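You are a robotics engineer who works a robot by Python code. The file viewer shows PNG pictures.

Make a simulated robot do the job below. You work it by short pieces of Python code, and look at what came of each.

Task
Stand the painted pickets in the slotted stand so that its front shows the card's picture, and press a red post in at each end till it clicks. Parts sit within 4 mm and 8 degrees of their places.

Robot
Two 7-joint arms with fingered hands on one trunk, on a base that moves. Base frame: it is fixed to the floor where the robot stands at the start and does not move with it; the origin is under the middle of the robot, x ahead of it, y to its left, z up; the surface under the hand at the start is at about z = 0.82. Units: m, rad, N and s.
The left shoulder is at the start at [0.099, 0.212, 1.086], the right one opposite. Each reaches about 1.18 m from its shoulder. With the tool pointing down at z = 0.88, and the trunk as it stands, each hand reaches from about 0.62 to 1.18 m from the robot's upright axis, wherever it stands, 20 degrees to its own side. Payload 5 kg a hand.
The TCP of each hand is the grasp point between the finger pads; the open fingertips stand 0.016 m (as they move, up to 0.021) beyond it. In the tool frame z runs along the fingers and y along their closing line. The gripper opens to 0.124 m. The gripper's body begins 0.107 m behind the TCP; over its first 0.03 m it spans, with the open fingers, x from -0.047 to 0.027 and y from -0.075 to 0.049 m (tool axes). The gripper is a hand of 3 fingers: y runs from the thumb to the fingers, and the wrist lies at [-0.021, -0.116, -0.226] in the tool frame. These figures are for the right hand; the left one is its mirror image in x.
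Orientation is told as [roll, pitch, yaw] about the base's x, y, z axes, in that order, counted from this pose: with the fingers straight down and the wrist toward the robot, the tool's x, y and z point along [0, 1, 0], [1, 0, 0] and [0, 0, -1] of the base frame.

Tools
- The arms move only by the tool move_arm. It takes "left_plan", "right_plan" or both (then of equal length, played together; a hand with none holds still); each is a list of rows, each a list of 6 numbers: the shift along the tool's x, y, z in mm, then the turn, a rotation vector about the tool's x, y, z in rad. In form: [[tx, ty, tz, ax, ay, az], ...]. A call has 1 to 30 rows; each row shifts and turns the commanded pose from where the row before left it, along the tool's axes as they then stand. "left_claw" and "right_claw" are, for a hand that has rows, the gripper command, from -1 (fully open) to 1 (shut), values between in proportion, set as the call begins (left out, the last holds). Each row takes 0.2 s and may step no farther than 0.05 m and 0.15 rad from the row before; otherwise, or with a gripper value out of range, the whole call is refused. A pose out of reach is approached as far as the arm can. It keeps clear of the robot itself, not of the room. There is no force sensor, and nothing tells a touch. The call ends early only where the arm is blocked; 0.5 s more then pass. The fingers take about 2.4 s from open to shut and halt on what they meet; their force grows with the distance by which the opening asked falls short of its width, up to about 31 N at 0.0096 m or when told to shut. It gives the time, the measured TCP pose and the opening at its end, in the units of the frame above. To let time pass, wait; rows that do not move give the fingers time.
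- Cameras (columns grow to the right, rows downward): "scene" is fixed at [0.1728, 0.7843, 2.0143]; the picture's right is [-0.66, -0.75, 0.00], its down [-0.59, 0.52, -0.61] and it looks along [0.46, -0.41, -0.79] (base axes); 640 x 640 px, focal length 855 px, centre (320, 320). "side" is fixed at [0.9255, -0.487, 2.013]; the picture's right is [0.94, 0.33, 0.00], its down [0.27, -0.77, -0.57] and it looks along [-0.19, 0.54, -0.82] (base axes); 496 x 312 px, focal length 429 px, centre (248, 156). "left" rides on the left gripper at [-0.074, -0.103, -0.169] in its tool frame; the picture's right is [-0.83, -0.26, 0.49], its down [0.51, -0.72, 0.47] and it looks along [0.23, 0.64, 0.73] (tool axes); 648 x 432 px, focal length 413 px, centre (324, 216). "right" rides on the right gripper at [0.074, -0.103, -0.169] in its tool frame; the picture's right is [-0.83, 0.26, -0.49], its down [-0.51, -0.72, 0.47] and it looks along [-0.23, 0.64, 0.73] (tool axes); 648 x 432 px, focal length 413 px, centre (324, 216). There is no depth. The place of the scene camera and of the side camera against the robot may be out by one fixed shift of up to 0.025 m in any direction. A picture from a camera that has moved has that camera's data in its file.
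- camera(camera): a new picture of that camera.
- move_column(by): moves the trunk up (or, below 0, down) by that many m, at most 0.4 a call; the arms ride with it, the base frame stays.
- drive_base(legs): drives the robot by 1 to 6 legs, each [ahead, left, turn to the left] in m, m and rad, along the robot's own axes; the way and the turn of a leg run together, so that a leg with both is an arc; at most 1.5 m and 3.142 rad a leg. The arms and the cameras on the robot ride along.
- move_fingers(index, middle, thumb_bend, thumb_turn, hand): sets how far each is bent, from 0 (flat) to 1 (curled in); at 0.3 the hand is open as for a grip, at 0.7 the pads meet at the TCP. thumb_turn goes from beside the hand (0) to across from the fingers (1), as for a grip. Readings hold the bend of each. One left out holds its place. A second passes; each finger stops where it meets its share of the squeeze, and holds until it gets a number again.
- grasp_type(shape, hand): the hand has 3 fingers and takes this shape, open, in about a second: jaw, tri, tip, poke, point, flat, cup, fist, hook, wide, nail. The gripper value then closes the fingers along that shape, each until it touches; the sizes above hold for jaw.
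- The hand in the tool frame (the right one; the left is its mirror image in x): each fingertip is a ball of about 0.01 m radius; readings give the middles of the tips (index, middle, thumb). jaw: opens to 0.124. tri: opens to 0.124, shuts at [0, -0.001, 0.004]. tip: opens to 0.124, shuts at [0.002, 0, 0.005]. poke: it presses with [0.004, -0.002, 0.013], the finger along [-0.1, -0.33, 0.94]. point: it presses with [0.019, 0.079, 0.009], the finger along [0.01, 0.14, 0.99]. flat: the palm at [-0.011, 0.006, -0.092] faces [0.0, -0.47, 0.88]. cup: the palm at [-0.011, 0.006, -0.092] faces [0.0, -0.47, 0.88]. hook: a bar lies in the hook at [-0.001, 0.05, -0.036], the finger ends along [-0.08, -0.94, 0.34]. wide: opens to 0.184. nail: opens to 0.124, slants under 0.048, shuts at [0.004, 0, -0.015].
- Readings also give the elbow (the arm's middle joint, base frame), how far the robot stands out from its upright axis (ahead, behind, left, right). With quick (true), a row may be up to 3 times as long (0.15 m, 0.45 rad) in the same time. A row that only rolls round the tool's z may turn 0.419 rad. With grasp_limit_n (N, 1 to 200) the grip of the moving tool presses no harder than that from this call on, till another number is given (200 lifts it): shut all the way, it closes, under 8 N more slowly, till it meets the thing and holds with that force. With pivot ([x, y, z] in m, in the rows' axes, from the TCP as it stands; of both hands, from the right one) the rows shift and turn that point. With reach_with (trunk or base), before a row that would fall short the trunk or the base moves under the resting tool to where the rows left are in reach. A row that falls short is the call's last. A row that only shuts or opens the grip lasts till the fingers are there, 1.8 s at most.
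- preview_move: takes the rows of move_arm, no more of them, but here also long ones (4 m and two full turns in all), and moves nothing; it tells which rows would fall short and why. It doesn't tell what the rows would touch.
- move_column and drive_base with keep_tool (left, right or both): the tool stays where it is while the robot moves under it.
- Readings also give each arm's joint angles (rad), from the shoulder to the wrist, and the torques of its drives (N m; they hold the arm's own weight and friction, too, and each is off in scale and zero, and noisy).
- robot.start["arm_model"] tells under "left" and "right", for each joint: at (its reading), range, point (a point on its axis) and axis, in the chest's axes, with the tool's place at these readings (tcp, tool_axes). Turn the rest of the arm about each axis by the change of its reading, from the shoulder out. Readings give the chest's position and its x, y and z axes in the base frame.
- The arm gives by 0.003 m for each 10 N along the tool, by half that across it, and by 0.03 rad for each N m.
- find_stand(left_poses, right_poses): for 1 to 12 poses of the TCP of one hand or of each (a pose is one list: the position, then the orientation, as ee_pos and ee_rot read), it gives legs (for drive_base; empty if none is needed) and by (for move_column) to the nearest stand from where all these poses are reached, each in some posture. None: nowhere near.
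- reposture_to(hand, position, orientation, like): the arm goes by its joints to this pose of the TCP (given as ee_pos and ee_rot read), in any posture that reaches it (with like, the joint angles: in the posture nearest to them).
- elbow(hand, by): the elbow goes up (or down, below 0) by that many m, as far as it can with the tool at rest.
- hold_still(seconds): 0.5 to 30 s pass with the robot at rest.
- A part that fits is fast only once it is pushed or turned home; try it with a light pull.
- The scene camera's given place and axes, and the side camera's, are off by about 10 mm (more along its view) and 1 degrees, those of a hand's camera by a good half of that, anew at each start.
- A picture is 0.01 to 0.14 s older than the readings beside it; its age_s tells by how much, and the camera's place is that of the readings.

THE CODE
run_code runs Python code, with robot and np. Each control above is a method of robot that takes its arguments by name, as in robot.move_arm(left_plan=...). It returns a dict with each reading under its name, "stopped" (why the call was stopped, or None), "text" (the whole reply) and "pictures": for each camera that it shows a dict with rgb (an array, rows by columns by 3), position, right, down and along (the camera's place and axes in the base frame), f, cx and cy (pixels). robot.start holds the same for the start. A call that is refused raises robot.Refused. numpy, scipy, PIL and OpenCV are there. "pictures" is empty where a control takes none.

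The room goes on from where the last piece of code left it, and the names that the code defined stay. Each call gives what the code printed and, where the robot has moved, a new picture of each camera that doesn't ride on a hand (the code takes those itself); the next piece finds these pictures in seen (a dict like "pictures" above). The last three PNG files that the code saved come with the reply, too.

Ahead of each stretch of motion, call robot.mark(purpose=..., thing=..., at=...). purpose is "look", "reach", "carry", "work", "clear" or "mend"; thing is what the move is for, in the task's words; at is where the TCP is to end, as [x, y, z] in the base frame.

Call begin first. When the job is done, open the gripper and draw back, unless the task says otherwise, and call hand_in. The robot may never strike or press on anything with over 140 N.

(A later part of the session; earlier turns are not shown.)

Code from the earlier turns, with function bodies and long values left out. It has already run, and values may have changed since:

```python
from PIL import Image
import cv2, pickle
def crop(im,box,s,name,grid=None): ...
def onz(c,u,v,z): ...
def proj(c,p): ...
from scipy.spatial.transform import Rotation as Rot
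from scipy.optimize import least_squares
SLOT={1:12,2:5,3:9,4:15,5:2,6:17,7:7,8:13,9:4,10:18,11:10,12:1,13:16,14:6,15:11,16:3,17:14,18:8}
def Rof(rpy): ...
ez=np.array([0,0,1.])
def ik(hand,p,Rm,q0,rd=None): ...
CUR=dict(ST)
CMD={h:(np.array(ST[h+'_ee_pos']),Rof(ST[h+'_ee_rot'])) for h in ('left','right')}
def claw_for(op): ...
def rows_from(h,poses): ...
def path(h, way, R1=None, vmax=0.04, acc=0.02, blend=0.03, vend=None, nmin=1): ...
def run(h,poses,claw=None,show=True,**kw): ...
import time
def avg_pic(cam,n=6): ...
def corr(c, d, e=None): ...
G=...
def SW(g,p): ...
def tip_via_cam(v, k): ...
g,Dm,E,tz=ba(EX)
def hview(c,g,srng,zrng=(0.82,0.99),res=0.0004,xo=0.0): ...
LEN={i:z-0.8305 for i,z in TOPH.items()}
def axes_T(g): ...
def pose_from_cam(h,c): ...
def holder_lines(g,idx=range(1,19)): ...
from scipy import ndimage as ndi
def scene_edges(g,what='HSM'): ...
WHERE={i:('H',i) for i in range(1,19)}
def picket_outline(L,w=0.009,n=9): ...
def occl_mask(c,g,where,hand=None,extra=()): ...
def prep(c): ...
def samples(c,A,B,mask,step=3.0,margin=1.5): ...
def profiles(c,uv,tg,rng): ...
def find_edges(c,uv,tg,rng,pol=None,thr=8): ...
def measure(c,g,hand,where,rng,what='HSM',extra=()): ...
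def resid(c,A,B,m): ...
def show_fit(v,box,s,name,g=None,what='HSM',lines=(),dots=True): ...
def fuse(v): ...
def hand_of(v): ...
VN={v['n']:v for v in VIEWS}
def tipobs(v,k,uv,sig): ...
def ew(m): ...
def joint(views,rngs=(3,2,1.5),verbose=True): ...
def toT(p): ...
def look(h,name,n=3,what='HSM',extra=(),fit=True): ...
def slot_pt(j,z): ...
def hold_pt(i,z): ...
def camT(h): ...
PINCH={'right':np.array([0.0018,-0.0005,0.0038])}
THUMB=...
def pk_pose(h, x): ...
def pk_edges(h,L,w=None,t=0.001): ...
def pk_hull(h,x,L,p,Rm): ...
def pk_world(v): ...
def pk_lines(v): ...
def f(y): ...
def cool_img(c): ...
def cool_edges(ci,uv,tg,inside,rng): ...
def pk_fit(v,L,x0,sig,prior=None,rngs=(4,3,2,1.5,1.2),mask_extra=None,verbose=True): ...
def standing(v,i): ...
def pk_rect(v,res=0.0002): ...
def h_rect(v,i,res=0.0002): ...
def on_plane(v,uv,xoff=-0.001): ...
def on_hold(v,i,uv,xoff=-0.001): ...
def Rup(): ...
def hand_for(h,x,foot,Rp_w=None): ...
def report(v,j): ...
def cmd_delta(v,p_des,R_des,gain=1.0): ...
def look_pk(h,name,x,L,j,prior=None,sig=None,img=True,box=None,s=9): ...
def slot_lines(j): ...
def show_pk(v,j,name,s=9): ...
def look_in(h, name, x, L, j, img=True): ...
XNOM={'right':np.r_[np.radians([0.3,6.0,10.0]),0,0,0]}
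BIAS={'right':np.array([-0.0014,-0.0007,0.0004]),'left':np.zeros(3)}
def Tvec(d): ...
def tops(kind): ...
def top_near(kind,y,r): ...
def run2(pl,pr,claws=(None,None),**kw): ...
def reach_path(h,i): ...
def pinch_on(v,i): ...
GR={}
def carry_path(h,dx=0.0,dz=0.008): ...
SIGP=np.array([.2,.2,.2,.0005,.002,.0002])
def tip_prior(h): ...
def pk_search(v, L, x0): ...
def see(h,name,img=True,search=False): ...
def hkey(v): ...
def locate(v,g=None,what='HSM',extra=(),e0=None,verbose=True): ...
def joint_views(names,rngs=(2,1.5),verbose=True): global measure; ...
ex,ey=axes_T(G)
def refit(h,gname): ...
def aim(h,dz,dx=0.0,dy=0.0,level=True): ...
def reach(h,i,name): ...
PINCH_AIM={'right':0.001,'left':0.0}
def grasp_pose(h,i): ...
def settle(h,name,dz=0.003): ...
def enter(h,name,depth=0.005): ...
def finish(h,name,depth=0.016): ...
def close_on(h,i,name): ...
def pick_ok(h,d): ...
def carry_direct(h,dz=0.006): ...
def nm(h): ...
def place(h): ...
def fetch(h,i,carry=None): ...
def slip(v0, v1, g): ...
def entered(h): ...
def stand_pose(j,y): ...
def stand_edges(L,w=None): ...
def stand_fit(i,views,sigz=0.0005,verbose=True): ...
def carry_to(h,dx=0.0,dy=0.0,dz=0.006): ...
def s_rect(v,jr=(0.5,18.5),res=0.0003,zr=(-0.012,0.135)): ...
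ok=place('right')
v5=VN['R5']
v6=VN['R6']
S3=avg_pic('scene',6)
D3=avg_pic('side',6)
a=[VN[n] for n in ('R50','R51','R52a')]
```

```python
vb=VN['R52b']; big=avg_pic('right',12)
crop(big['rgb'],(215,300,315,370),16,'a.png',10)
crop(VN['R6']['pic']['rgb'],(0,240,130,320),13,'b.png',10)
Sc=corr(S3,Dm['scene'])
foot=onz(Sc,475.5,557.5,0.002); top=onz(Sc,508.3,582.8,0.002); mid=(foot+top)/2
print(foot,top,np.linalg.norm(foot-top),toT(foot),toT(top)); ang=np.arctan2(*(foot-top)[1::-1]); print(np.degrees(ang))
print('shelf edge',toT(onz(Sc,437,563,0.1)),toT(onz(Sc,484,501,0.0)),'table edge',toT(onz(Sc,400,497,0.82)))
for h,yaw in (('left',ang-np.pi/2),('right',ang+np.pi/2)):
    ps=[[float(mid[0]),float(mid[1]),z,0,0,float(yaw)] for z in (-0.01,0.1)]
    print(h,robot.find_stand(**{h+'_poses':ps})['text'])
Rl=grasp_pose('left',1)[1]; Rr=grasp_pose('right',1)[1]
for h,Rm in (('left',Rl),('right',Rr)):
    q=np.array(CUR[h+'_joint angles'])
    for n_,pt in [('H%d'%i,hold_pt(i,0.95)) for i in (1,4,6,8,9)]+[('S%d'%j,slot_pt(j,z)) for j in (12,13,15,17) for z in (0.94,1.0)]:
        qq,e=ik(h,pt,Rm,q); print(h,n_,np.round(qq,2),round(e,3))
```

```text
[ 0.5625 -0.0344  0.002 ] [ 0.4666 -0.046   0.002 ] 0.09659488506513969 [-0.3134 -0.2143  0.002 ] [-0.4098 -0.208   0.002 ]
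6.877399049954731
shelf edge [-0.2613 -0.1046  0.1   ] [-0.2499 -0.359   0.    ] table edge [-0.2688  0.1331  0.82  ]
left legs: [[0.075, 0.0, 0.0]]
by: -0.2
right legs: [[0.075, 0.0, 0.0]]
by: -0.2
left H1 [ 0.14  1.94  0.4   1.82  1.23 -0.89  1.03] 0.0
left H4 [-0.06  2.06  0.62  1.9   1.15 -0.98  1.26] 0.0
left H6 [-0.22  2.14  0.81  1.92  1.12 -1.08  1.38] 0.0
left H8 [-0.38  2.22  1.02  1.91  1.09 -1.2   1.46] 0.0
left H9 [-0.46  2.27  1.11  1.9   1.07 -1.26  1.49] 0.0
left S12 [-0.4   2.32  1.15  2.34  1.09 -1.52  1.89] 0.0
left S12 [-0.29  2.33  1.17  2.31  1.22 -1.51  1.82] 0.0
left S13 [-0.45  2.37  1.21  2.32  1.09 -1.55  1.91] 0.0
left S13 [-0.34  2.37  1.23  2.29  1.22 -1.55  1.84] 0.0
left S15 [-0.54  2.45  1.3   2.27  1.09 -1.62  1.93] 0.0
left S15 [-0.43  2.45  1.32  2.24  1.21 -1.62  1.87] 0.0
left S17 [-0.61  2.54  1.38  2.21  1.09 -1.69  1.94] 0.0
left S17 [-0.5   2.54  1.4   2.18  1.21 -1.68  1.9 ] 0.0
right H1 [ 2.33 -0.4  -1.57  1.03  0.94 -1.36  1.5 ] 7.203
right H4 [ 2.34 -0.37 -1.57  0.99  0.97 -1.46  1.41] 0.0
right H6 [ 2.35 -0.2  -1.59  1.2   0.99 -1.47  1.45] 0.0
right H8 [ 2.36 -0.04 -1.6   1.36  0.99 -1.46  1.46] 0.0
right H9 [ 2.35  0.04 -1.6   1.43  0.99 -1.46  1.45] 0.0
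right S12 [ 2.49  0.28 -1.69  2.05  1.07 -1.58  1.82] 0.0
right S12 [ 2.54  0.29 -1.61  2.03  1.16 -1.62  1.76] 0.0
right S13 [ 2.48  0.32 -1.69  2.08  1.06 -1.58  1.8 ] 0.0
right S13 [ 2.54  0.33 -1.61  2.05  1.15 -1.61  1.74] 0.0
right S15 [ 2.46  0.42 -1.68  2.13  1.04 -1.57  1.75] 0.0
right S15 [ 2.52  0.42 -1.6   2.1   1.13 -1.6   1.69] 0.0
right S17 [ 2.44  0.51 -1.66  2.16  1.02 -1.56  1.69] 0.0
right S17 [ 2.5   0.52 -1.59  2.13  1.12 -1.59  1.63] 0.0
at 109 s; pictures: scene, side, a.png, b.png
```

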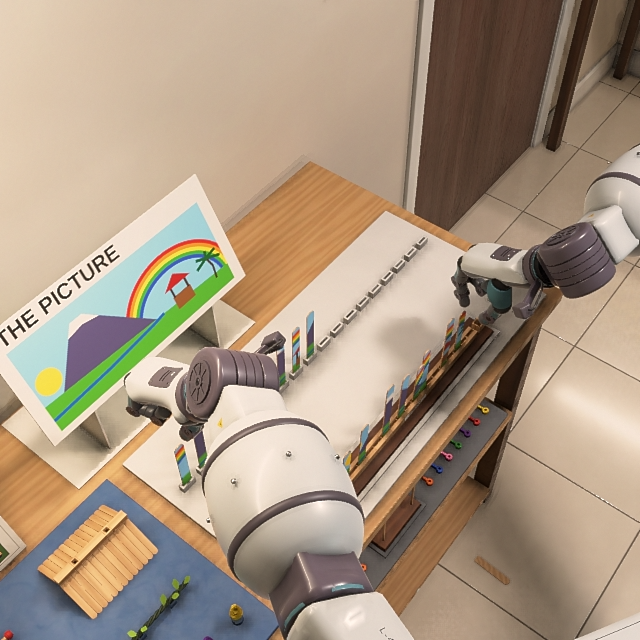

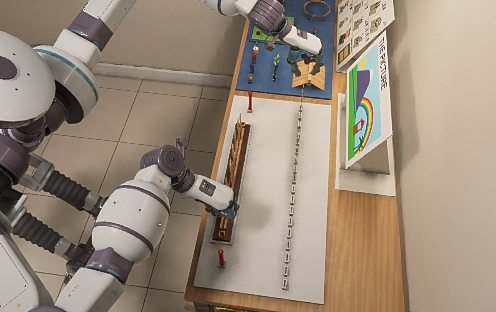

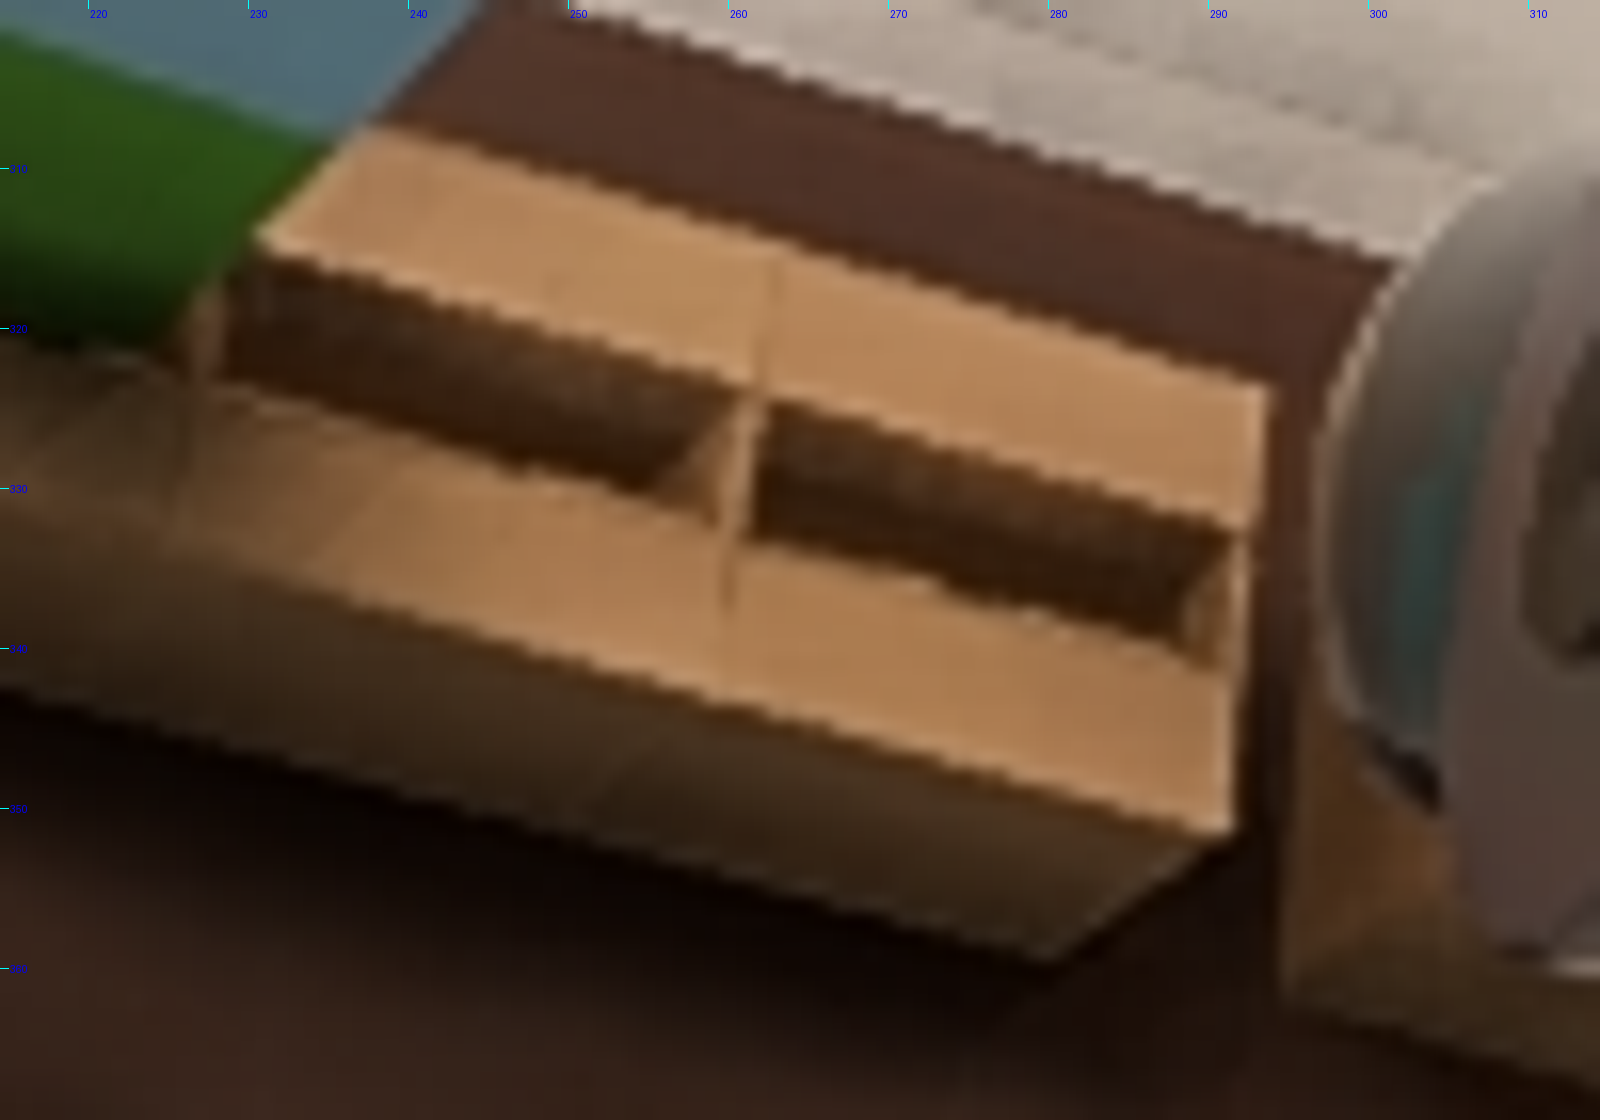

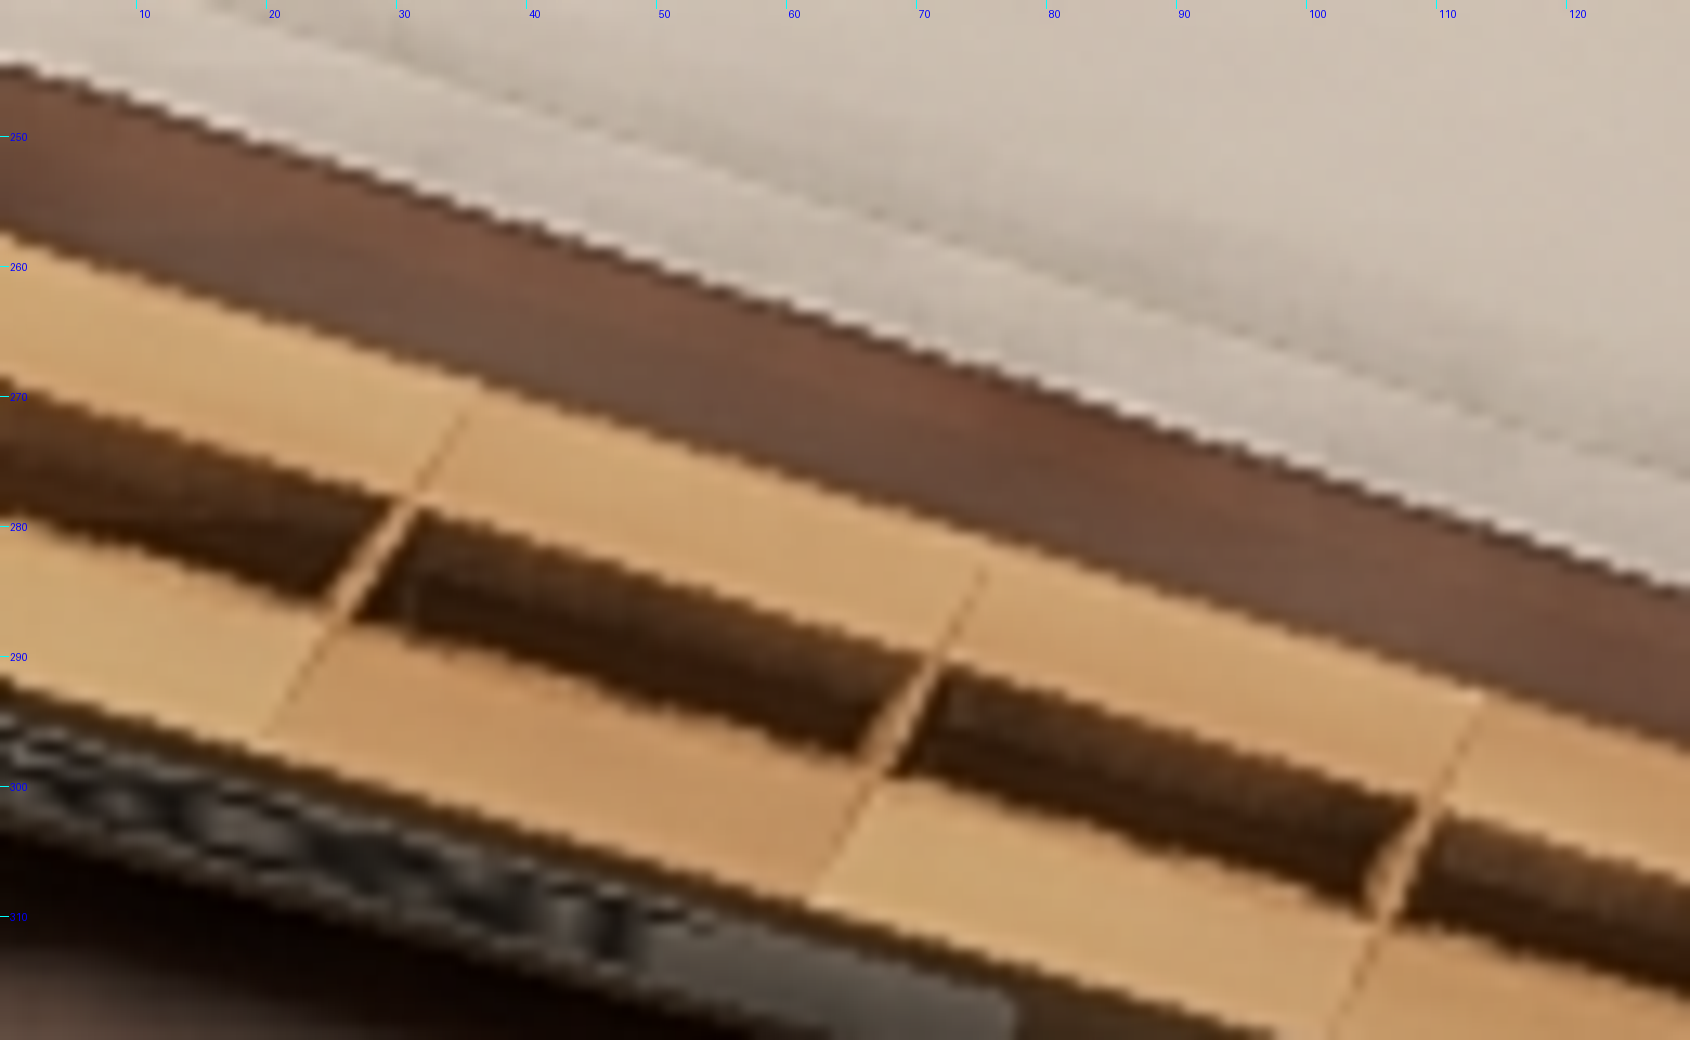

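```python
def track(v0,x0,L,v1,j,hide=0.004):
    # photometric change of the picket's pose in the hand between two pictures: roll, tilt, slide
    h=v0['hand']; c=camT(h); U,Wv=np.meshgrid(np.linspace(-.0072,.0072,17),np.arange(0.004,L,0.0005))
    s=1 if h=='right' else -1
    Q=np.stack([np.full_like(U,-.001),U,Wv],-1).reshape(-1,3)
    zz=np.arange(0.004,L-0.009,0.0007)
    Q=np.vstack([Q]+[np.c_[np.full(len(zz),xx),np.full(len(zz),s*yy),zz] for xx,yy in ((-.001,.008),(-.001,.0087),(-.0003,.009))])
    o,Rp=pk_pose(h,x0); uv=proj(c,o+Q@Rp.T)
    mask=np.zeros((432,648),np.uint8); cv2.fillPoly(mask,[THUMB[h].astype(np.int32)],1); mask=cv2.dilate(mask,np.ones((11,11),np.uint8))
    p,Rm=hand_of(v1); zw=(p+(o+Q@Rp.T)@Rm.T)[:,2]
    k=(mask[np.round(uv[:,1]).astype(int),np.round(uv[:,0]).astype(int)]==0)&(zw>G['zr']+hide); Q=Q[k]
    def chrom(v,sg):
        a=cv2.GaussianBlur(v['pic']['rgb'].astype(np.float32),(0,0),sg)+4; return a/a.sum(2,keepdims=True)
    def samp(im,x):
        o,Rp=pk_pose(h,x); uv=proj(c,o+Q@Rp.T)
        return np.stack([ndi.map_coordinates(im[...,q],[uv[:,1],uv[:,0]],order=1) for q in range(3)],1)
    mk=lambda y: x0+np.array([y[0],y[1],0,0,0,-y[2]])
    y=np.zeros(3); a=samp(chrom(v0,1.0),x0); im=chrom(v1,1.0)
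    best=min(((np.abs(samp(im,mk([0,0,sl]))-a).mean(),sl) for sl in np.arange(-0.004,0.0201,0.001))); y[2]=best[1]
    for sg_ in (1.2,0.6):
        a=samp(chrom(v0,sg_),x0); im=chrom(v1,sg_)
        f=lambda y: np.r_[(samp(im,mk(y))-a).ravel()/0.03,y[2]/0.0005*(abs(best[1])<0.0035)]
        y=least_squares(f,y,loss='soft_l1',x_scale=[.01,.01,.001],diff_step=None).x
    return mk(y),y
def foot_of(v,x,j):
    p,Rm=hand_of(v); o,Rp=pk_pose(v['hand'],x); return (toT(p+Rm@o)-toT(slot_pt(j,G['zr'])))*1000
CASES=[(13,'R4','R6','R7','R8'),(12,'R11','R12','R13','R14a'),(16,'R16','R18','R19','R20a'),(14,'R22','R23','R25','R26a'),(18,'R28','R29','R30','R31a'),(11,'R33','R35','R36','R37a'),(15,'R39','R40','R41','R42a'),(17,'R44','R45','R46','R47a'),(10,'R49','R50','R51','R52a')]
for i,ng,nh,ne,ns in CASES:
    j=SLOT[i]; vg,vh,ve,vs=[VN[n] for n in (ng,nh,ne,ns)]
    locate(vg,verbose=False); p,Rm=hand_of(vg); w=(p+Rm@PINCH['right'])[2]-G['zm']
    x=vh['pk'].copy(); x[5]=w; L=LEN[i]
    x=pk_fit(vh,L,x,SIGP,rngs=(2,1.5,1.2),verbose=False)
    out=[]
    for v in (vh,ve,vs):
        locate(v,extra=[pk_hull('right',x,L,v['p0'],v['R0'])],verbose=False)
    out.append('hover %s'%foot_of(vh,x,j).round(1))
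    for n_,v in (('enter',ve),('seat',vs)):
        x2,y=track(vh,x,L,v,j); out.append('%s free %s real %s slide %.1f'%(n_,foot_of(v,x,j).round(1),foot_of(v,x2,j).round(1),y[2]*1000))
    print(j,'zfit-zread at grasp %.1f'%((p[2]-vg['p0'][2])*1000),' | '.join(out))
```

```text
16 zfit-zread at grasp -0.4 hover [-0.7 -0.6  3.5] | enter free [ 0.6  0.3 -6.4] real [ 0.5 -0.4 -6.6] slide -0.2 | seat free [  0.6   0.4 -15.5] real [  0.5  -0.6 -15.4] slide 0.0
1 zfit-zread at grasp -0.3 hover [-2.3  0.1  8. ] | enter free [ 0.4 -0.6 -3.5] real [-0.2 -0.2 -3.3] slide 0.1 | seat free [  0.5  -0.5 -14.9] real [ -0.5   0.3 -14.3] slide 0.6
3 zfit-zread at grasp -0.9 hover [-0.8 -0.2  4.1] | enter free [ 0.3  0.6 -5.3] real [-0.3  0.3 -5.1] slide 0.1 | seat free [  0.3   0.8 -13.6] real [ -0.4   0.3 -13.8] slide -0.2
6 zfit-zread at grasp -0.4 hover [-0.8  0.3  8.7] | enter free [-2.   0.2 -3.6] real [-0.4  0.4 -3.4] slide 0.3 | seat free [ -1.6  -0.4 -14.1] real [ -0.8   0.6 -13. ] slide 1.2
8 zfit-zread at grasp 0.6 hover [-0.7 -0.4  7.9] | enter free [-0.6  0.8 -1.5] real [-0.5  0.8 -1.5] slide -0.1 | seat free [ -0.4   0.8 -14.7] real [ -0.2   0.2 -14.2] slide 0.5
10 zfit-zread at grasp -0.7 hover [-1.9  1.4  5.7] | enter free [-0.7 -0.2 -2. ] real [-0.3 -0.4 -2.1] slide -0.1 | seat free [ -1.8   0.7 -14.7] real [ -0.1   0.2 -14.8] slide -0.1
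11 zfit-zread at grasp -0.4 hover [-0.9 -0.7  8.5] | enter free [-2.1  0.9 -2.8] real [-0.9  0.5 -2.9] slide -0.0 | seat free [ -1.8   0.7 -14. ] real [  0.   -0.3 -14.2] slide -0.2
14 zfit-zread at grasp 0.0 hover [-0.8 -0.   8. ] | enter free [-0.2  0.3 -2.6] real [-0.2  0.3 -2.6] slide -0.0 | seat free [ -0.4   0.7 -13.5] real [ -0.   -0.2 -13.5] slide 0.0
18 zfit-zread at grasp -0.7 hover [-2.2  0.3  9.1] | enter free [-0.6  1.1 -0.9] real [-0.5  1.1 -0.9] slide -0.0 | seat free [ -0.5   0.5 -14.5] real [-0.  -0.6 -2.4] slide 12.1
at 109 s; pictures: none, as the robot has not moved
```

```python
WOFF=0.0003; DEPTH=0.0143
THUMB['left']=np.array([(651-x,y+12) for x,y in THUMB['right']])
XNOM['left']=np.r_[np.radians([-0.7,5.8,-11.3]),0,0,0]
PINCH['left']=np.array([-0.0012,0.0,0.0038]); PINCH_AIM['left']=0.0015
vl=look('left',nm('left')); p,Rm=hand_of(vl); print('left hand - cmd',(toT(p)-toT(CMD['left'][0]))*1000)
BIAS['left']=np.array([0.0005,0.0005,-0.0005])
pg,Rl=grasp_pose('left',1); pg=pg-Tvec(BIAS['left'])
p0=CMD['right'][0]; park=np.array([0.47,-0.43,1.03]); Rpark=Rof([0,-0.25,-0.35])
pr=path('right',[p0+ez*0.095,park],Rpark,vmax=0.045,acc=0.014,blend=0.04)
# keep the hand's turn back until it is above the post
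Ra=CMD['right'][1]; rv=Rot.from_matrix(Ra.T@Rpark).as_rotvec(); n=len(pr)
pr=[(q,Ra@Rot.from_rotvec(rv*np.clip((k-2)/(n-3),0,1)).as_matrix()) for k,(q,_) in enumerate(pr)]
pl=path('left',[pg+ez*0.04,pg],Rl,vmax=0.02,acc=0.008,vend=0.003)
print([np.round(toT(q),3) for q,_ in pr[:7]])
t=robot.preview_move(left_plan=rows_from('left',pl+[pl[-1]]*(len(pr)-len(pl))),right_plan=rows_from('right',pr))['text']; print(t)
if t.startswith('every row'):
    robot.mark(purpose='reach',thing='picket for slot 12',at=[float(q) for q in pg])
    r=run2(pl,pr,claws=(claw_for(0.026),None))
    v=look('left',nm('left')); d=pinch_on(v,1); print(CUR['left_fingertips'])
    show_fit(v,(250,180,648,432),4,'a.png')
```

```text
L53 n 303 mad 0.09 e [ 0.1 -0.3 -0.2  0.1  0.1 -0.2]
left hand - cmd [ 0.6347  0.8954 -1.092 ]
[array([-0.195, -0.175,  0.937]), array([-0.195, -0.175,  0.963]), array([-0.198, -0.179,  1.002]), array([-0.218, -0.209,  1.02 ]), array([-0.242, -0.243,  1.021]), array([-0.266, -0.278,  1.022]), array([-0.29 , -0.313,  1.023])]
right hand would fall short: row 9, 10, 11, 12, 13, 14, 15, 16 (row 9: joint 4 at its end (1 is at the shoulder); short by 0.011 m and 0.017 rad; the last pose is in reach with the trunk moved by -0.15 m; with reach_with the robot looks for a place from which the rows are in reach)
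left fingertips at the last pose, as now bent (base frame): [[0.796, 0.56, 0.937], [0.759, 0.561, 0.996], [0.749, 0.543, 0.934]]
right fingertips at the last pose, as now bent (base frame): [[0.492, -0.437, 1.03], [0.449, -0.437, 1.084], [0.45, -0.424, 1.021]]
at 109 s; pictures: scene, side
```

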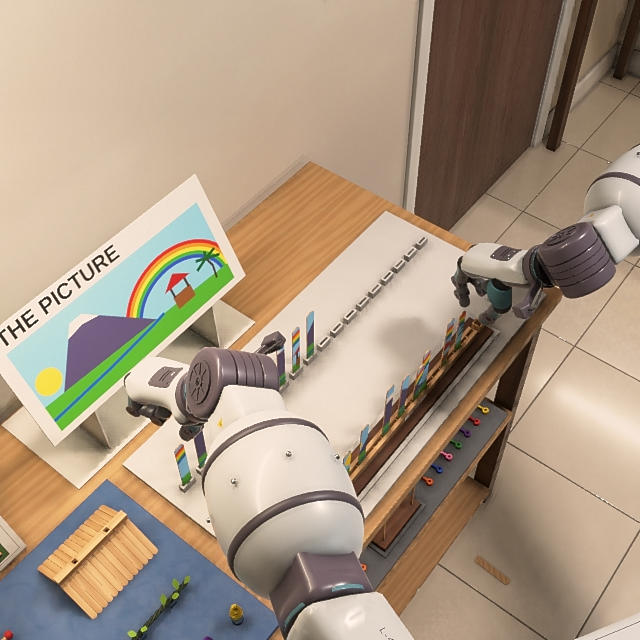

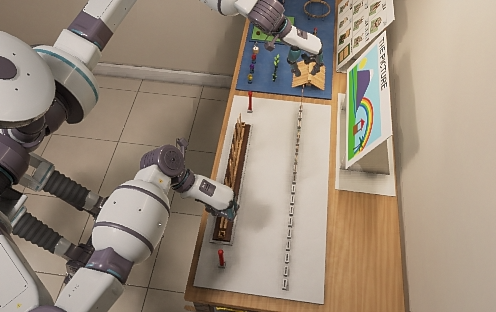

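```python
park=np.array([0.68,-0.37,1.03]); Rpark=Rof([0,-0.15,-0.1])
pr=path('right',[p0+ez*0.095,park],Rpark,vmax=0.045,acc=0.014,blend=0.04)
rv=Rot.from_matrix(Ra.T@Rpark).as_rotvec(); n=len(pr)
pr=[(q,Ra@Rot.from_rotvec(rv*np.clip((k-2)/(n-3),0,1)).as_matrix()) for k,(q,_) in enumerate(pr)]
t=robot.preview_move(left_plan=rows_from('left',pl+[pl[-1]]*(len(pr)-len(pl))),right_plan=rows_from('right',pr))['text']; print(t)
if t.startswith('every row'):
    robot.mark(purpose='reach',thing='picket for slot 12',at=[float(q) for q in pg])
    r=run2(pl,pr,claws=(claw_for(0.026),None))
    v=look('left',nm('left')); d=pinch_on(v,1); print(CUR['left_fingertips'])
    show_fit(v,(250,180,648,432),4,'a.png')
```

```text
every row is in reach
left fingertips at the last pose, as now bent (base frame): [[0.796, 0.56, 0.937], [0.759, 0.561, 0.996], [0.749, 0.543, 0.934]]
right fingertips at the last pose, as now bent (base frame): [[0.703, -0.372, 1.028], [0.667, -0.383, 1.086], [0.658, -0.369, 1.023]]
t 112.3 rows 13 stopped None [array([-0.2,  0.6, -0.6]), array([ 0.6, -2.4, -0.8])]
L54 n 294 mad 0.18 e [ 0.1 -0.8 -0.7  1.6  0.2  0.2]
pinch on picket mm [  0.8  -0.7 -12.6] | hand - cmd [-0.2 -0.2 -0.1] [-3.4  1.6 -1. ]
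[[-0.0017, 0.023, 0.0048], [0.0134, -0.0042, -0.0566], [0.0005, -0.024, 0.0033]]
at 112 s; pictures: scene, side, a.png
```

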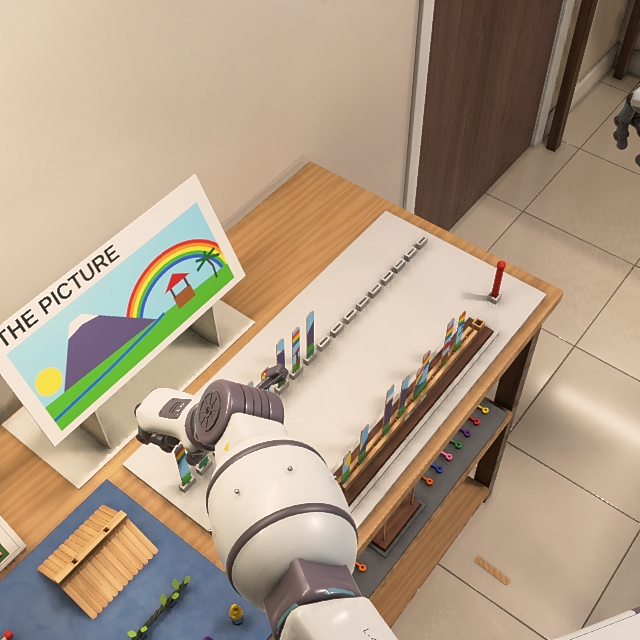

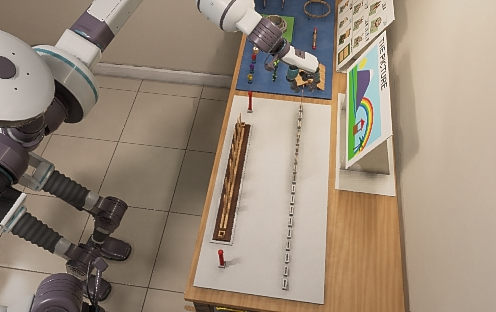

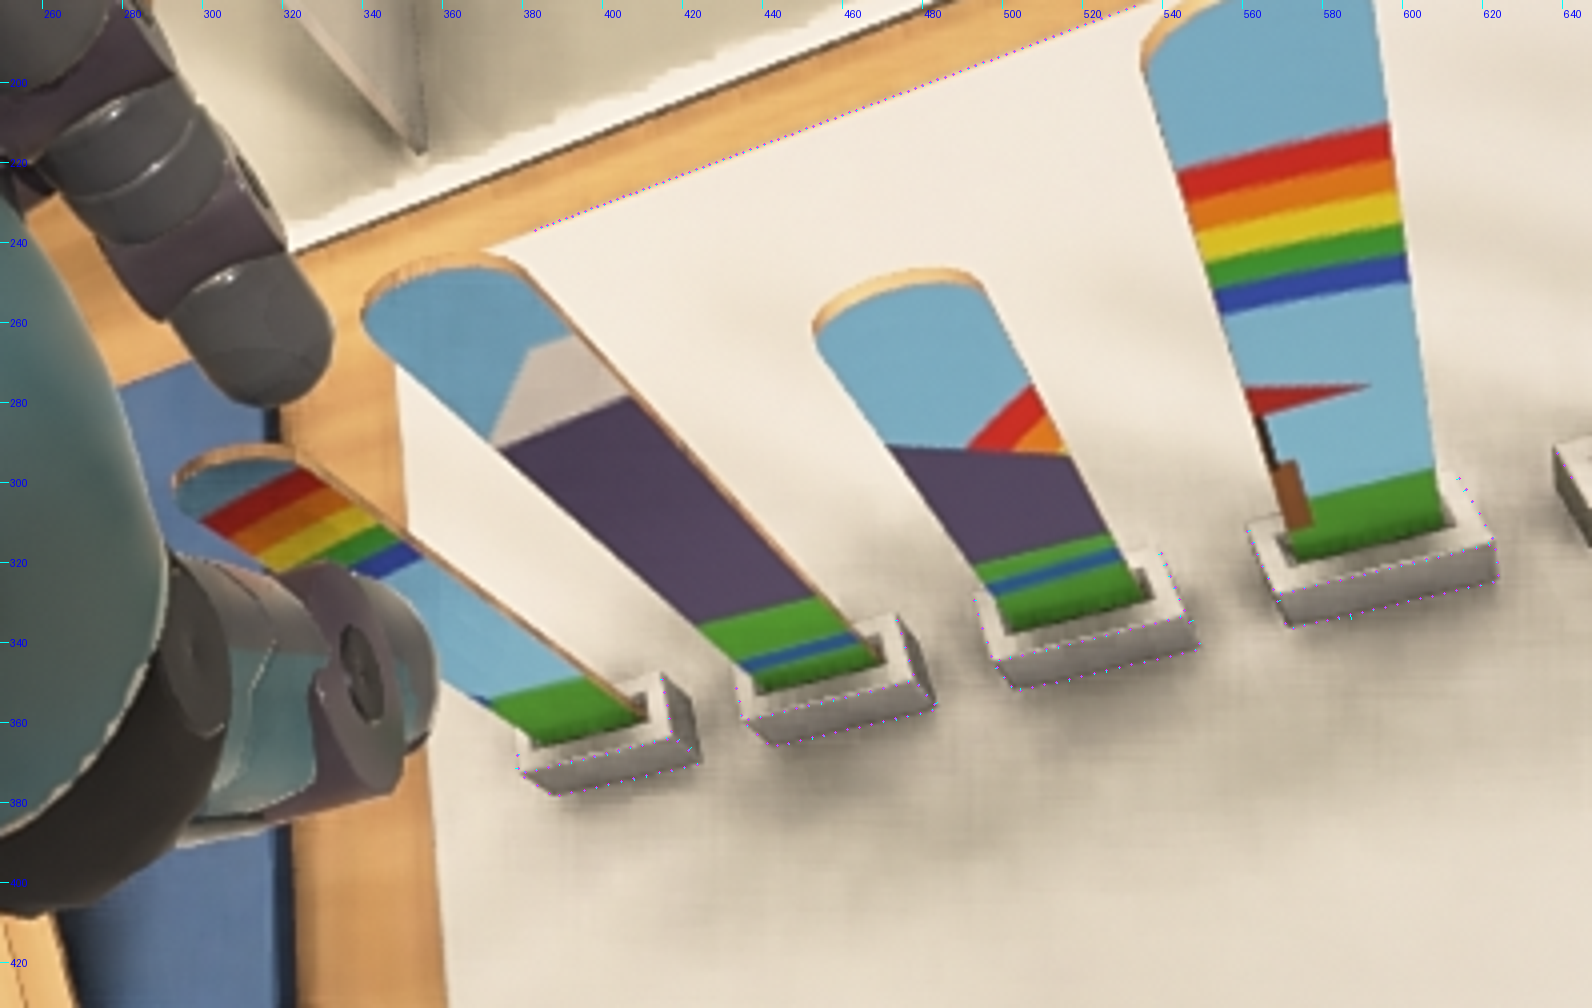

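```python
PINCH['left']=np.array([-0.0012,0.0028,0.0038])
vpre=v; gname=nm('left'); vg=close_on('left',1,gname)
def carry_to(h,dx=0.0,dy=0.0,dz=0.006):
    g=GR[h]; way,bl,p1,Rm=carry_path(h,dx=dx,dz=dz); p1=p1+ey*dy
    pe,_=hand_for(h,g['x'],slot_pt(g['j'],G['zr']-DEPTH))
    c=p1+ex*(0.055-dx*0.6)+ez*0.006
    pts=path(h,way+[c,p1],Rm,vmax=0.04,acc=0.011,blend=bl+[0.028],vend=0.003)
    t=robot.preview_move(**{h+'_plan':rows_from(h,pts)})['text']
    if not t.startswith('every row'): print(t); return None
    robot.mark(purpose='carry',thing='picket for slot %d'%g['j'],at=[float(q) for q in pe])
    r=run(h,pts,show=False); WHERE[g['i']]=('hand',0); return r
def nb_mask(v,j,grow=9):
    m=np.zeros((432,648),np.uint8); c=v['cam']
    for i,(k,jj) in v['where'].items():
        if k=='S' and abs(jj-j)<=2:
            o=picket_outline(LEN[i]); y=(9.5-jj)*G['sp']
            Pw=np.vstack([SW(G,np.c_[np.full(len(o),xx)*(0.3+o[:,1]/0.12),y+o[:,0],np.maximum(G['zr']-DEPTH+o[:,1],G['zr'])]) for xx in (-0.0035,0.001)])
            cv2.fillConvexPoly(m,cv2.convexHull(np.round(proj(c,Pw)).astype(np.int32)),1)
    return cv2.dilate(m,np.ones((grow,grow),np.uint8))
def see(h,name,img=True,search=False,behind=False):
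    g=GR[h]; v=look(h,name,fit=False); g['prior'][3]=tip_prior(h); x=g['x'].copy()
    locate(v,extra=[pk_hull(h,x,g['L'],v['p0'],v['R0'])],verbose=False)
    mk=nb_mask(v,g['j'],5) if behind else None
    if search: x[3]=g['prior'][3]; x=pk_search(v,g['L'],x,mk)
    x=pk_fit(v,g['L'],x,SIGP,prior=np.r_[x[:3],g['prior'][3:]],rngs=(3,2,1.5,1.2),mask_extra=mk)
    v['extra']=[pk_hull(h,x,g['L'],v['p0'],v['R0'])]; locate(v,extra=v['extra'])
    d,a=report(v,g['j'])
    if img: show_pk(v,g['j'],'a.png')
    g['x']=x; g['v']=v; g['d']=d; g['a']=a; return v
def pk_search(v,L,x0,mk=None):
    h=v['hand']; c=camT(h); c['rgb']=v['pic']['rgb']; ci=np.clip(cool_img(c),-15,25); best=None
    mask=np.zeros((432,648),np.uint8); cv2.fillPoly(mask,[THUMB[h].astype(np.int32)],1)
    if mk is not None: mask|=mk
    zs=np.linspace(0.003,0.05,16); us=np.linspace(-.007,.007,5)
    Pin=np.array([(-.001,s*.0075,z) for s in (1,-1) for z in zs]+[(-.001,u,.003) for u in us]*4)
    Pout=np.array([(-.001,s*.0101,z) for s in (1,-1) for z in zs]+[(-.001,u,-.003) for u in us]*4)
    for ro in np.radians(np.arange(-4,4.1,0.5)):
        for ti in np.radians(np.arange(-5,5.1,0.5)):
            for ya in np.radians((-4,0,4)):
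                x=x0.copy(); x[:3]+=[ro,ti,ya]; o,Rp=pk_pose(h,x)
                a=np.round(proj(c,o+Pin@Rp.T)).astype(int); b=np.round(proj(c,o+Pout@Rp.T)).astype(int)
                sc=((np.maximum(ci[a[:,1],a[:,0]],-5)-np.maximum(ci[b[:,1],b[:,0]],0))*(1-mask[b[:,1],b[:,0]])).sum()
                if best is None or sc>best[0]: best=(sc,x)
    return best[1]
if carry_to('left',dx=0.018,dy=-0.001,dz=0.008) is not None:
    v=see('left',nm('left'),search=True,behind=True); print(CUR['left_fingertips'])
    show_fit(v,(270,250,450,400),8,'a.png',lines=pk_lines(v)+slot_lines(12))
    show_fit(v,(100,50,648,432),3,'b.png')
```

```text
opening 0.0002 [[-0.0037, 0.0084, 0.0053], [0.0129, -0.0048, -0.06], [-0.0001, -0.008, 0.0025]]
L55 n 296 mad 0.19 e [ 0.  -0.8 -0.8  1.5  0.1  0.2]
pinch on picket mm [  3.7  -0.1 -12.5] | hand - cmd [-0.1 -0.1 -0.2] [-3.2  1.9 -1. ]
picket: turn deg [ -1.71   8.01 -13.16] pinch mm [ -0.52  -2.88 106.93] {'far_f': (61, -0.03), 'foot': (10, -0.03), 'near_f': (89, 0.0)} mad 0.10
L56 n 837 mad 0.20 e [ 0.5 -1.4 -1.6  4.  -1.6 -1.2]
foot - slot mm [14.72 -0.37  9.05] lean deg [-1.26  1.92 -2.02] | hand - cmd mm [0.9 0.7 0.5] [-1.8 -3.7 -2.1]
[[-0.0034, 0.0081, 0.0056], [0.0129, -0.0026, -0.0714], [-0.0001, -0.008, 0.0025]]
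at 118 s; pictures: scene, side, a.png, b.png
```

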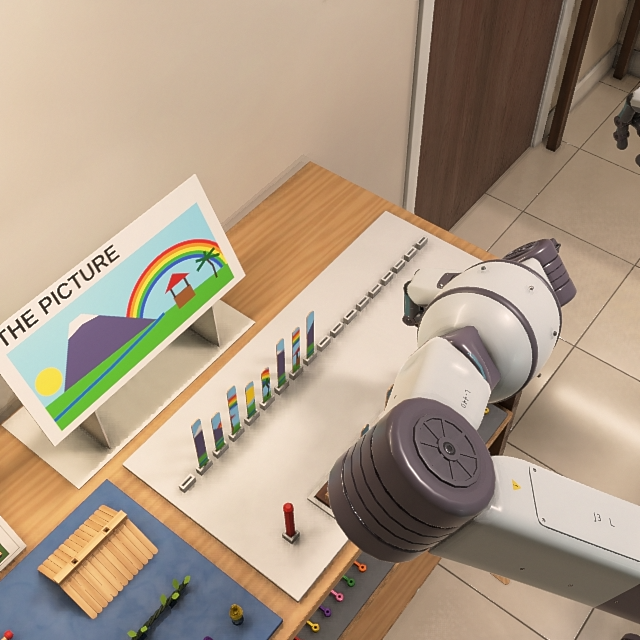

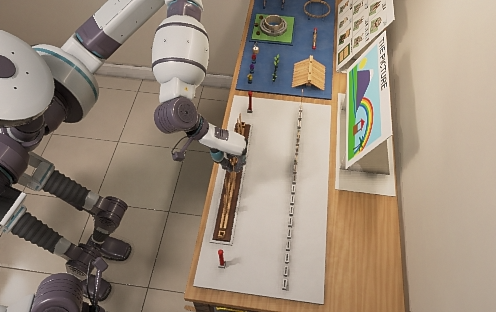

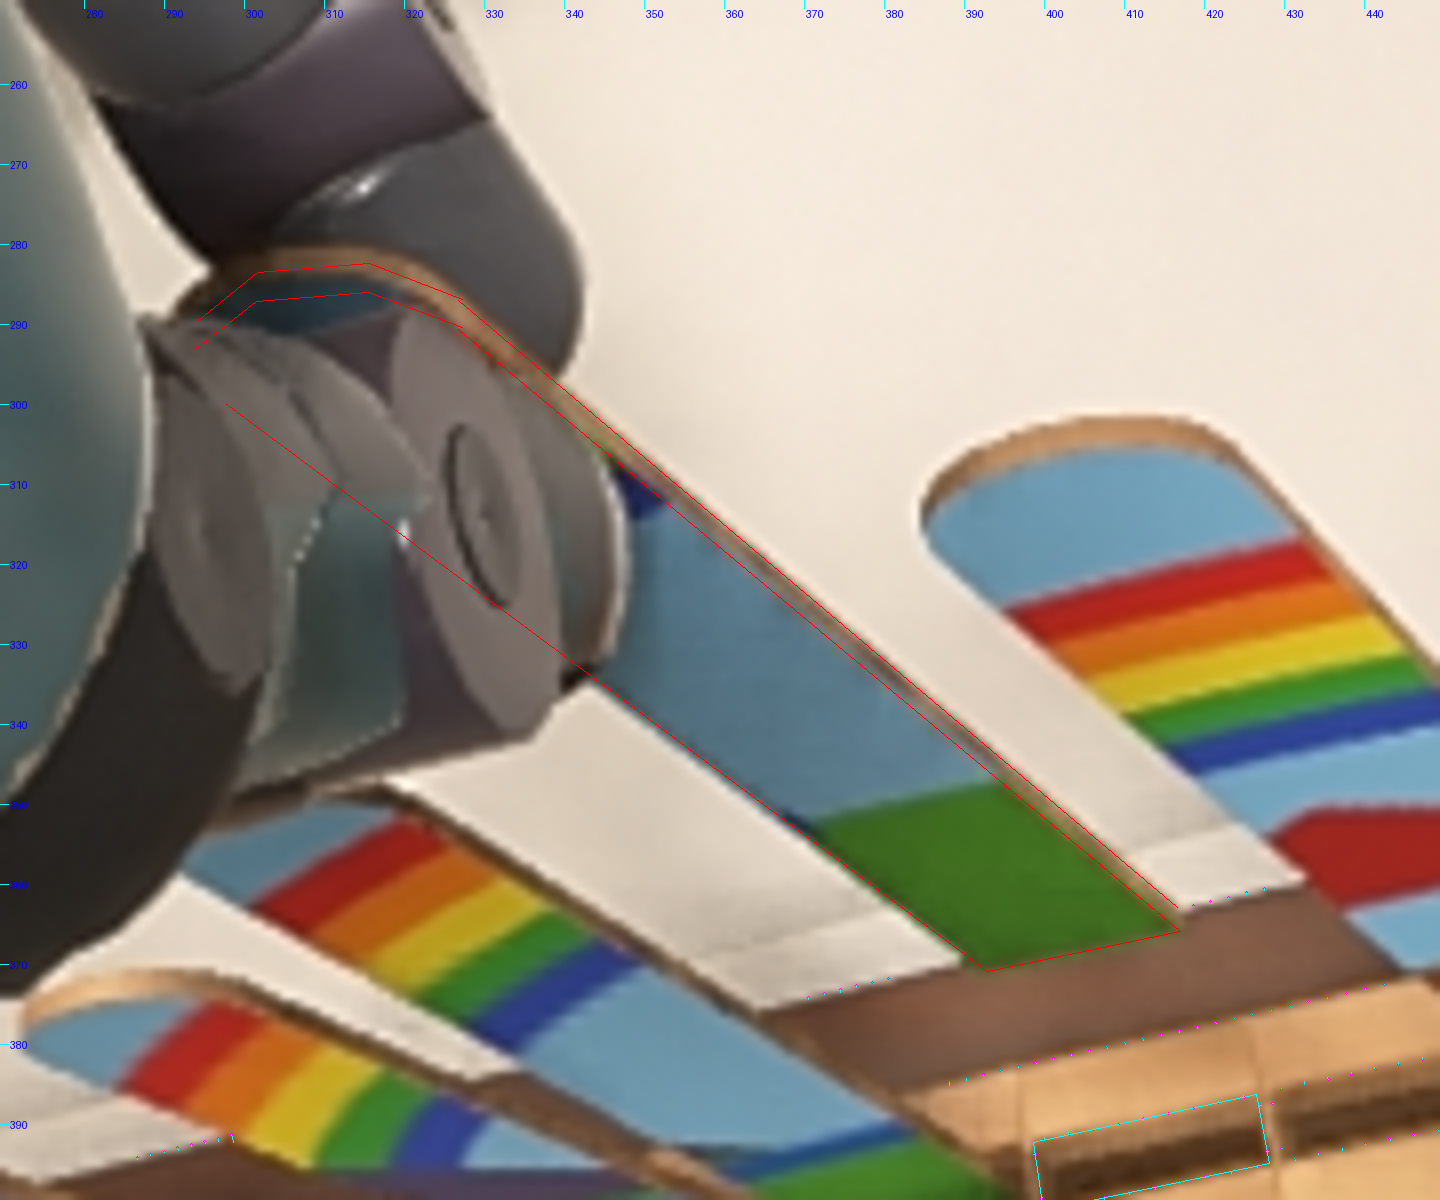

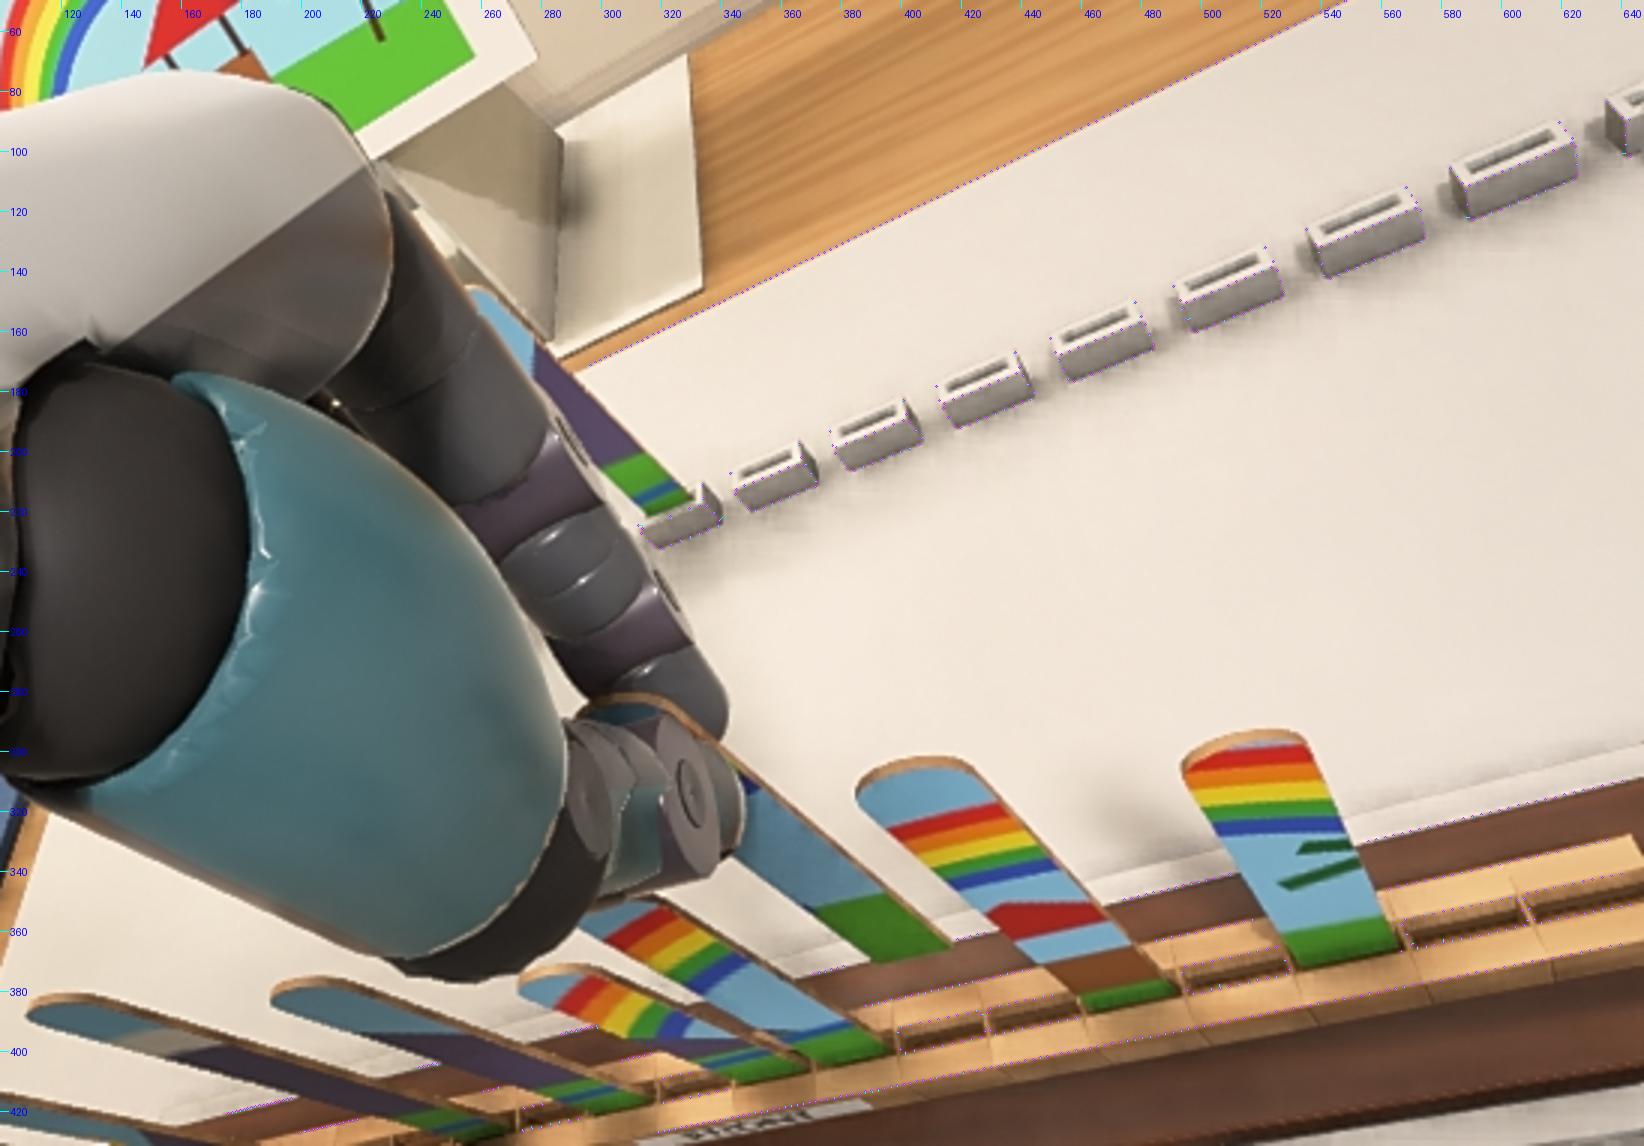

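```python
for n in ('R17','R23','R29','R34','R45','R50','R22','R44','R28'): pass
CAL=['R0','L0','R2','R3','R5','R6','R12','R17','R22','R28','R34','R44','R45','R50','L1','L55','L56']
t=time.time(); joint_views(CAL,rngs=(2,1.5)); print(time.time()-t); ex,ey=axes_T(G)
def refit(h,gname,behind=False):
    g=GR[h]; d=pinch_on(VN[gname],g['i']); g['prior'][4:]=d[1],d[2]+WOFF; v=g['v']
    g['x']=pk_fit(v,g['L'],g['x'],SIGP,prior=np.r_[g['x'][:3],g['prior'][3:]],rngs=(2,1.5,1.2),mask_extra=nb_mask(v,g['j'],5) if behind else None); g['d'],g['a']=report(v,g['j'])
refit('left','L55',True)
```

```text
L0 points rms 0.50
S points rms 0.57
R0 points rms 0.39
R2 points rms 0.47
D points rms 0.22
R0 edges 508 mad 0.16 e [ 0.6  0.7 -0.4 -1.1  0.7  0.6]
L0 edges 454 mad 0.17 e [-0.1 -1.8  1.  -0.5  0.5  0.5]
R2 edges 362 mad 0.17 e [-1.  -0.2  0.3 -0.3 -0.6 -1.1]
R3 edges 430 mad 0.14 e [-1.1 -0.1  0.7 -0.4 -0.2 -0.6]
R5 edges 977 mad 0.17 e [ 0.7 -0.3  0.1  0.3  0.7  1.5]
R6 edges 993 mad 0.17 e [-0.3  0.4 -0.4 -0.5 -1.4 -0.3]
R12 edges 923 mad 0.14 e [-0.2 -0.5 -0.5 -1.3  1.2 -0.9]
R17 edges 966 mad 0.13 e [ 0.3  0.3  0.5 -0.3  1.1 -0.2]
R22 edges 440 mad 0.11 e [-0.8  0.2 -0.2  0.3 -0.6 -0.3]
R28 edges 325 mad 0.11 e [-0.1 -0.4 -0.4  0.4  0.   0.7]
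R34 edges 1088 mad 0.16 e [ 1.6  1.1 -0.2  0.7 -0.2 -0.4]
R44 edges 378 mad 0.09 e [-0.3 -0.2  0.   0.1  0.3  1.3]
R45 edges 843 mad 0.16 e [ 0.3  0.1  1.   1.  -0.7  0.2]
R50 edges 819 mad 0.12 e [ 0.1  0.7 -0.1  0.4 -0.5  0.1]
L1 edges 307 mad 0.12 e [-0.7  0.2  0.3 -0.4 -0.6 -0.1]
L55 edges 298 mad 0.12 e [-0.2 -0.6 -0.1  0.7  0.   0.4]
L56 edges 838 mad 0.17 e [ 0.2 -1.  -1.1  2.4 -0.5 -0.9]
tip R0 [-1.6 -0.5]
tip R0 [ 0.4 -0.2]
tip R2 [ 0.4 -0.1]
tip R3 [ 0.6 -0.4]
tip L0 [2.  0.3]
tip L0 [0.1 2.2]
tip L1 [-0.2  1.1]
{'X0': 0.831, 'Y0': 0.234, 'th': 0.1842, 'zm': 0.8298, 'hp': 0.0379, 'hl': 0.0132, 'hd': 0.0052, 'hh': 0.0134, 'mx0': -0.2493, 'mx1': 0.109, 'my0': -0.3583, 'my1': 0.3576, 'sx': -0.1947, 'sy': -0.0, 'sth': -0.0004, 'sp': 0.021, 'rw': 0.009, 'zr': 0.8571, 'so': 0.2066, 'sh': 0.0083, 'zs': 0.857, 'bx': 0.0257, 'by': 0.2196, 'zb': 0.8391, 'wx': 0.0337, 'wy': 0.2279, 'sw': 0.0027, 'dv': 0.0006, 'si': 0.0062}
{'left': array([  1. ,   0.4,   4.4,  -6.1, -12.6,  -5.3]), 'right': array([ 1.2,  9. ,  2.6,  3.9, -6.9, -0.7]), 'scene': array([  0.7,   7.3, -20.6,  10.2, -11.5,   7.2]), 'side': array([-1. , -5. , 15.8, -0.4,  6.9, 15.7])} 0.0003281745350540791
25.354955196380615
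pinch on picket mm [  3.6   0.  -12.6] | hand - cmd [181.2 376.9 -36.5] [-3.1  2.6 -0.6]
picket: turn deg [ -1.7    7.91 -13.15] pinch mm [ -0.51  -2.74 106.76] {'far_f': (61, -0.02), 'foot': (10, -0.03), 'near_f': (89, 0.01)} mad 0.09
foot - slot mm [14.76 -0.36  8.92] lean deg [-1.28  1.93 -1.97] | hand - cmd mm [ 0.6  1.2 -0. ] [-2.7 -1.9 -2.1]
at 118 s; pictures: none, as the robot has not moved
```

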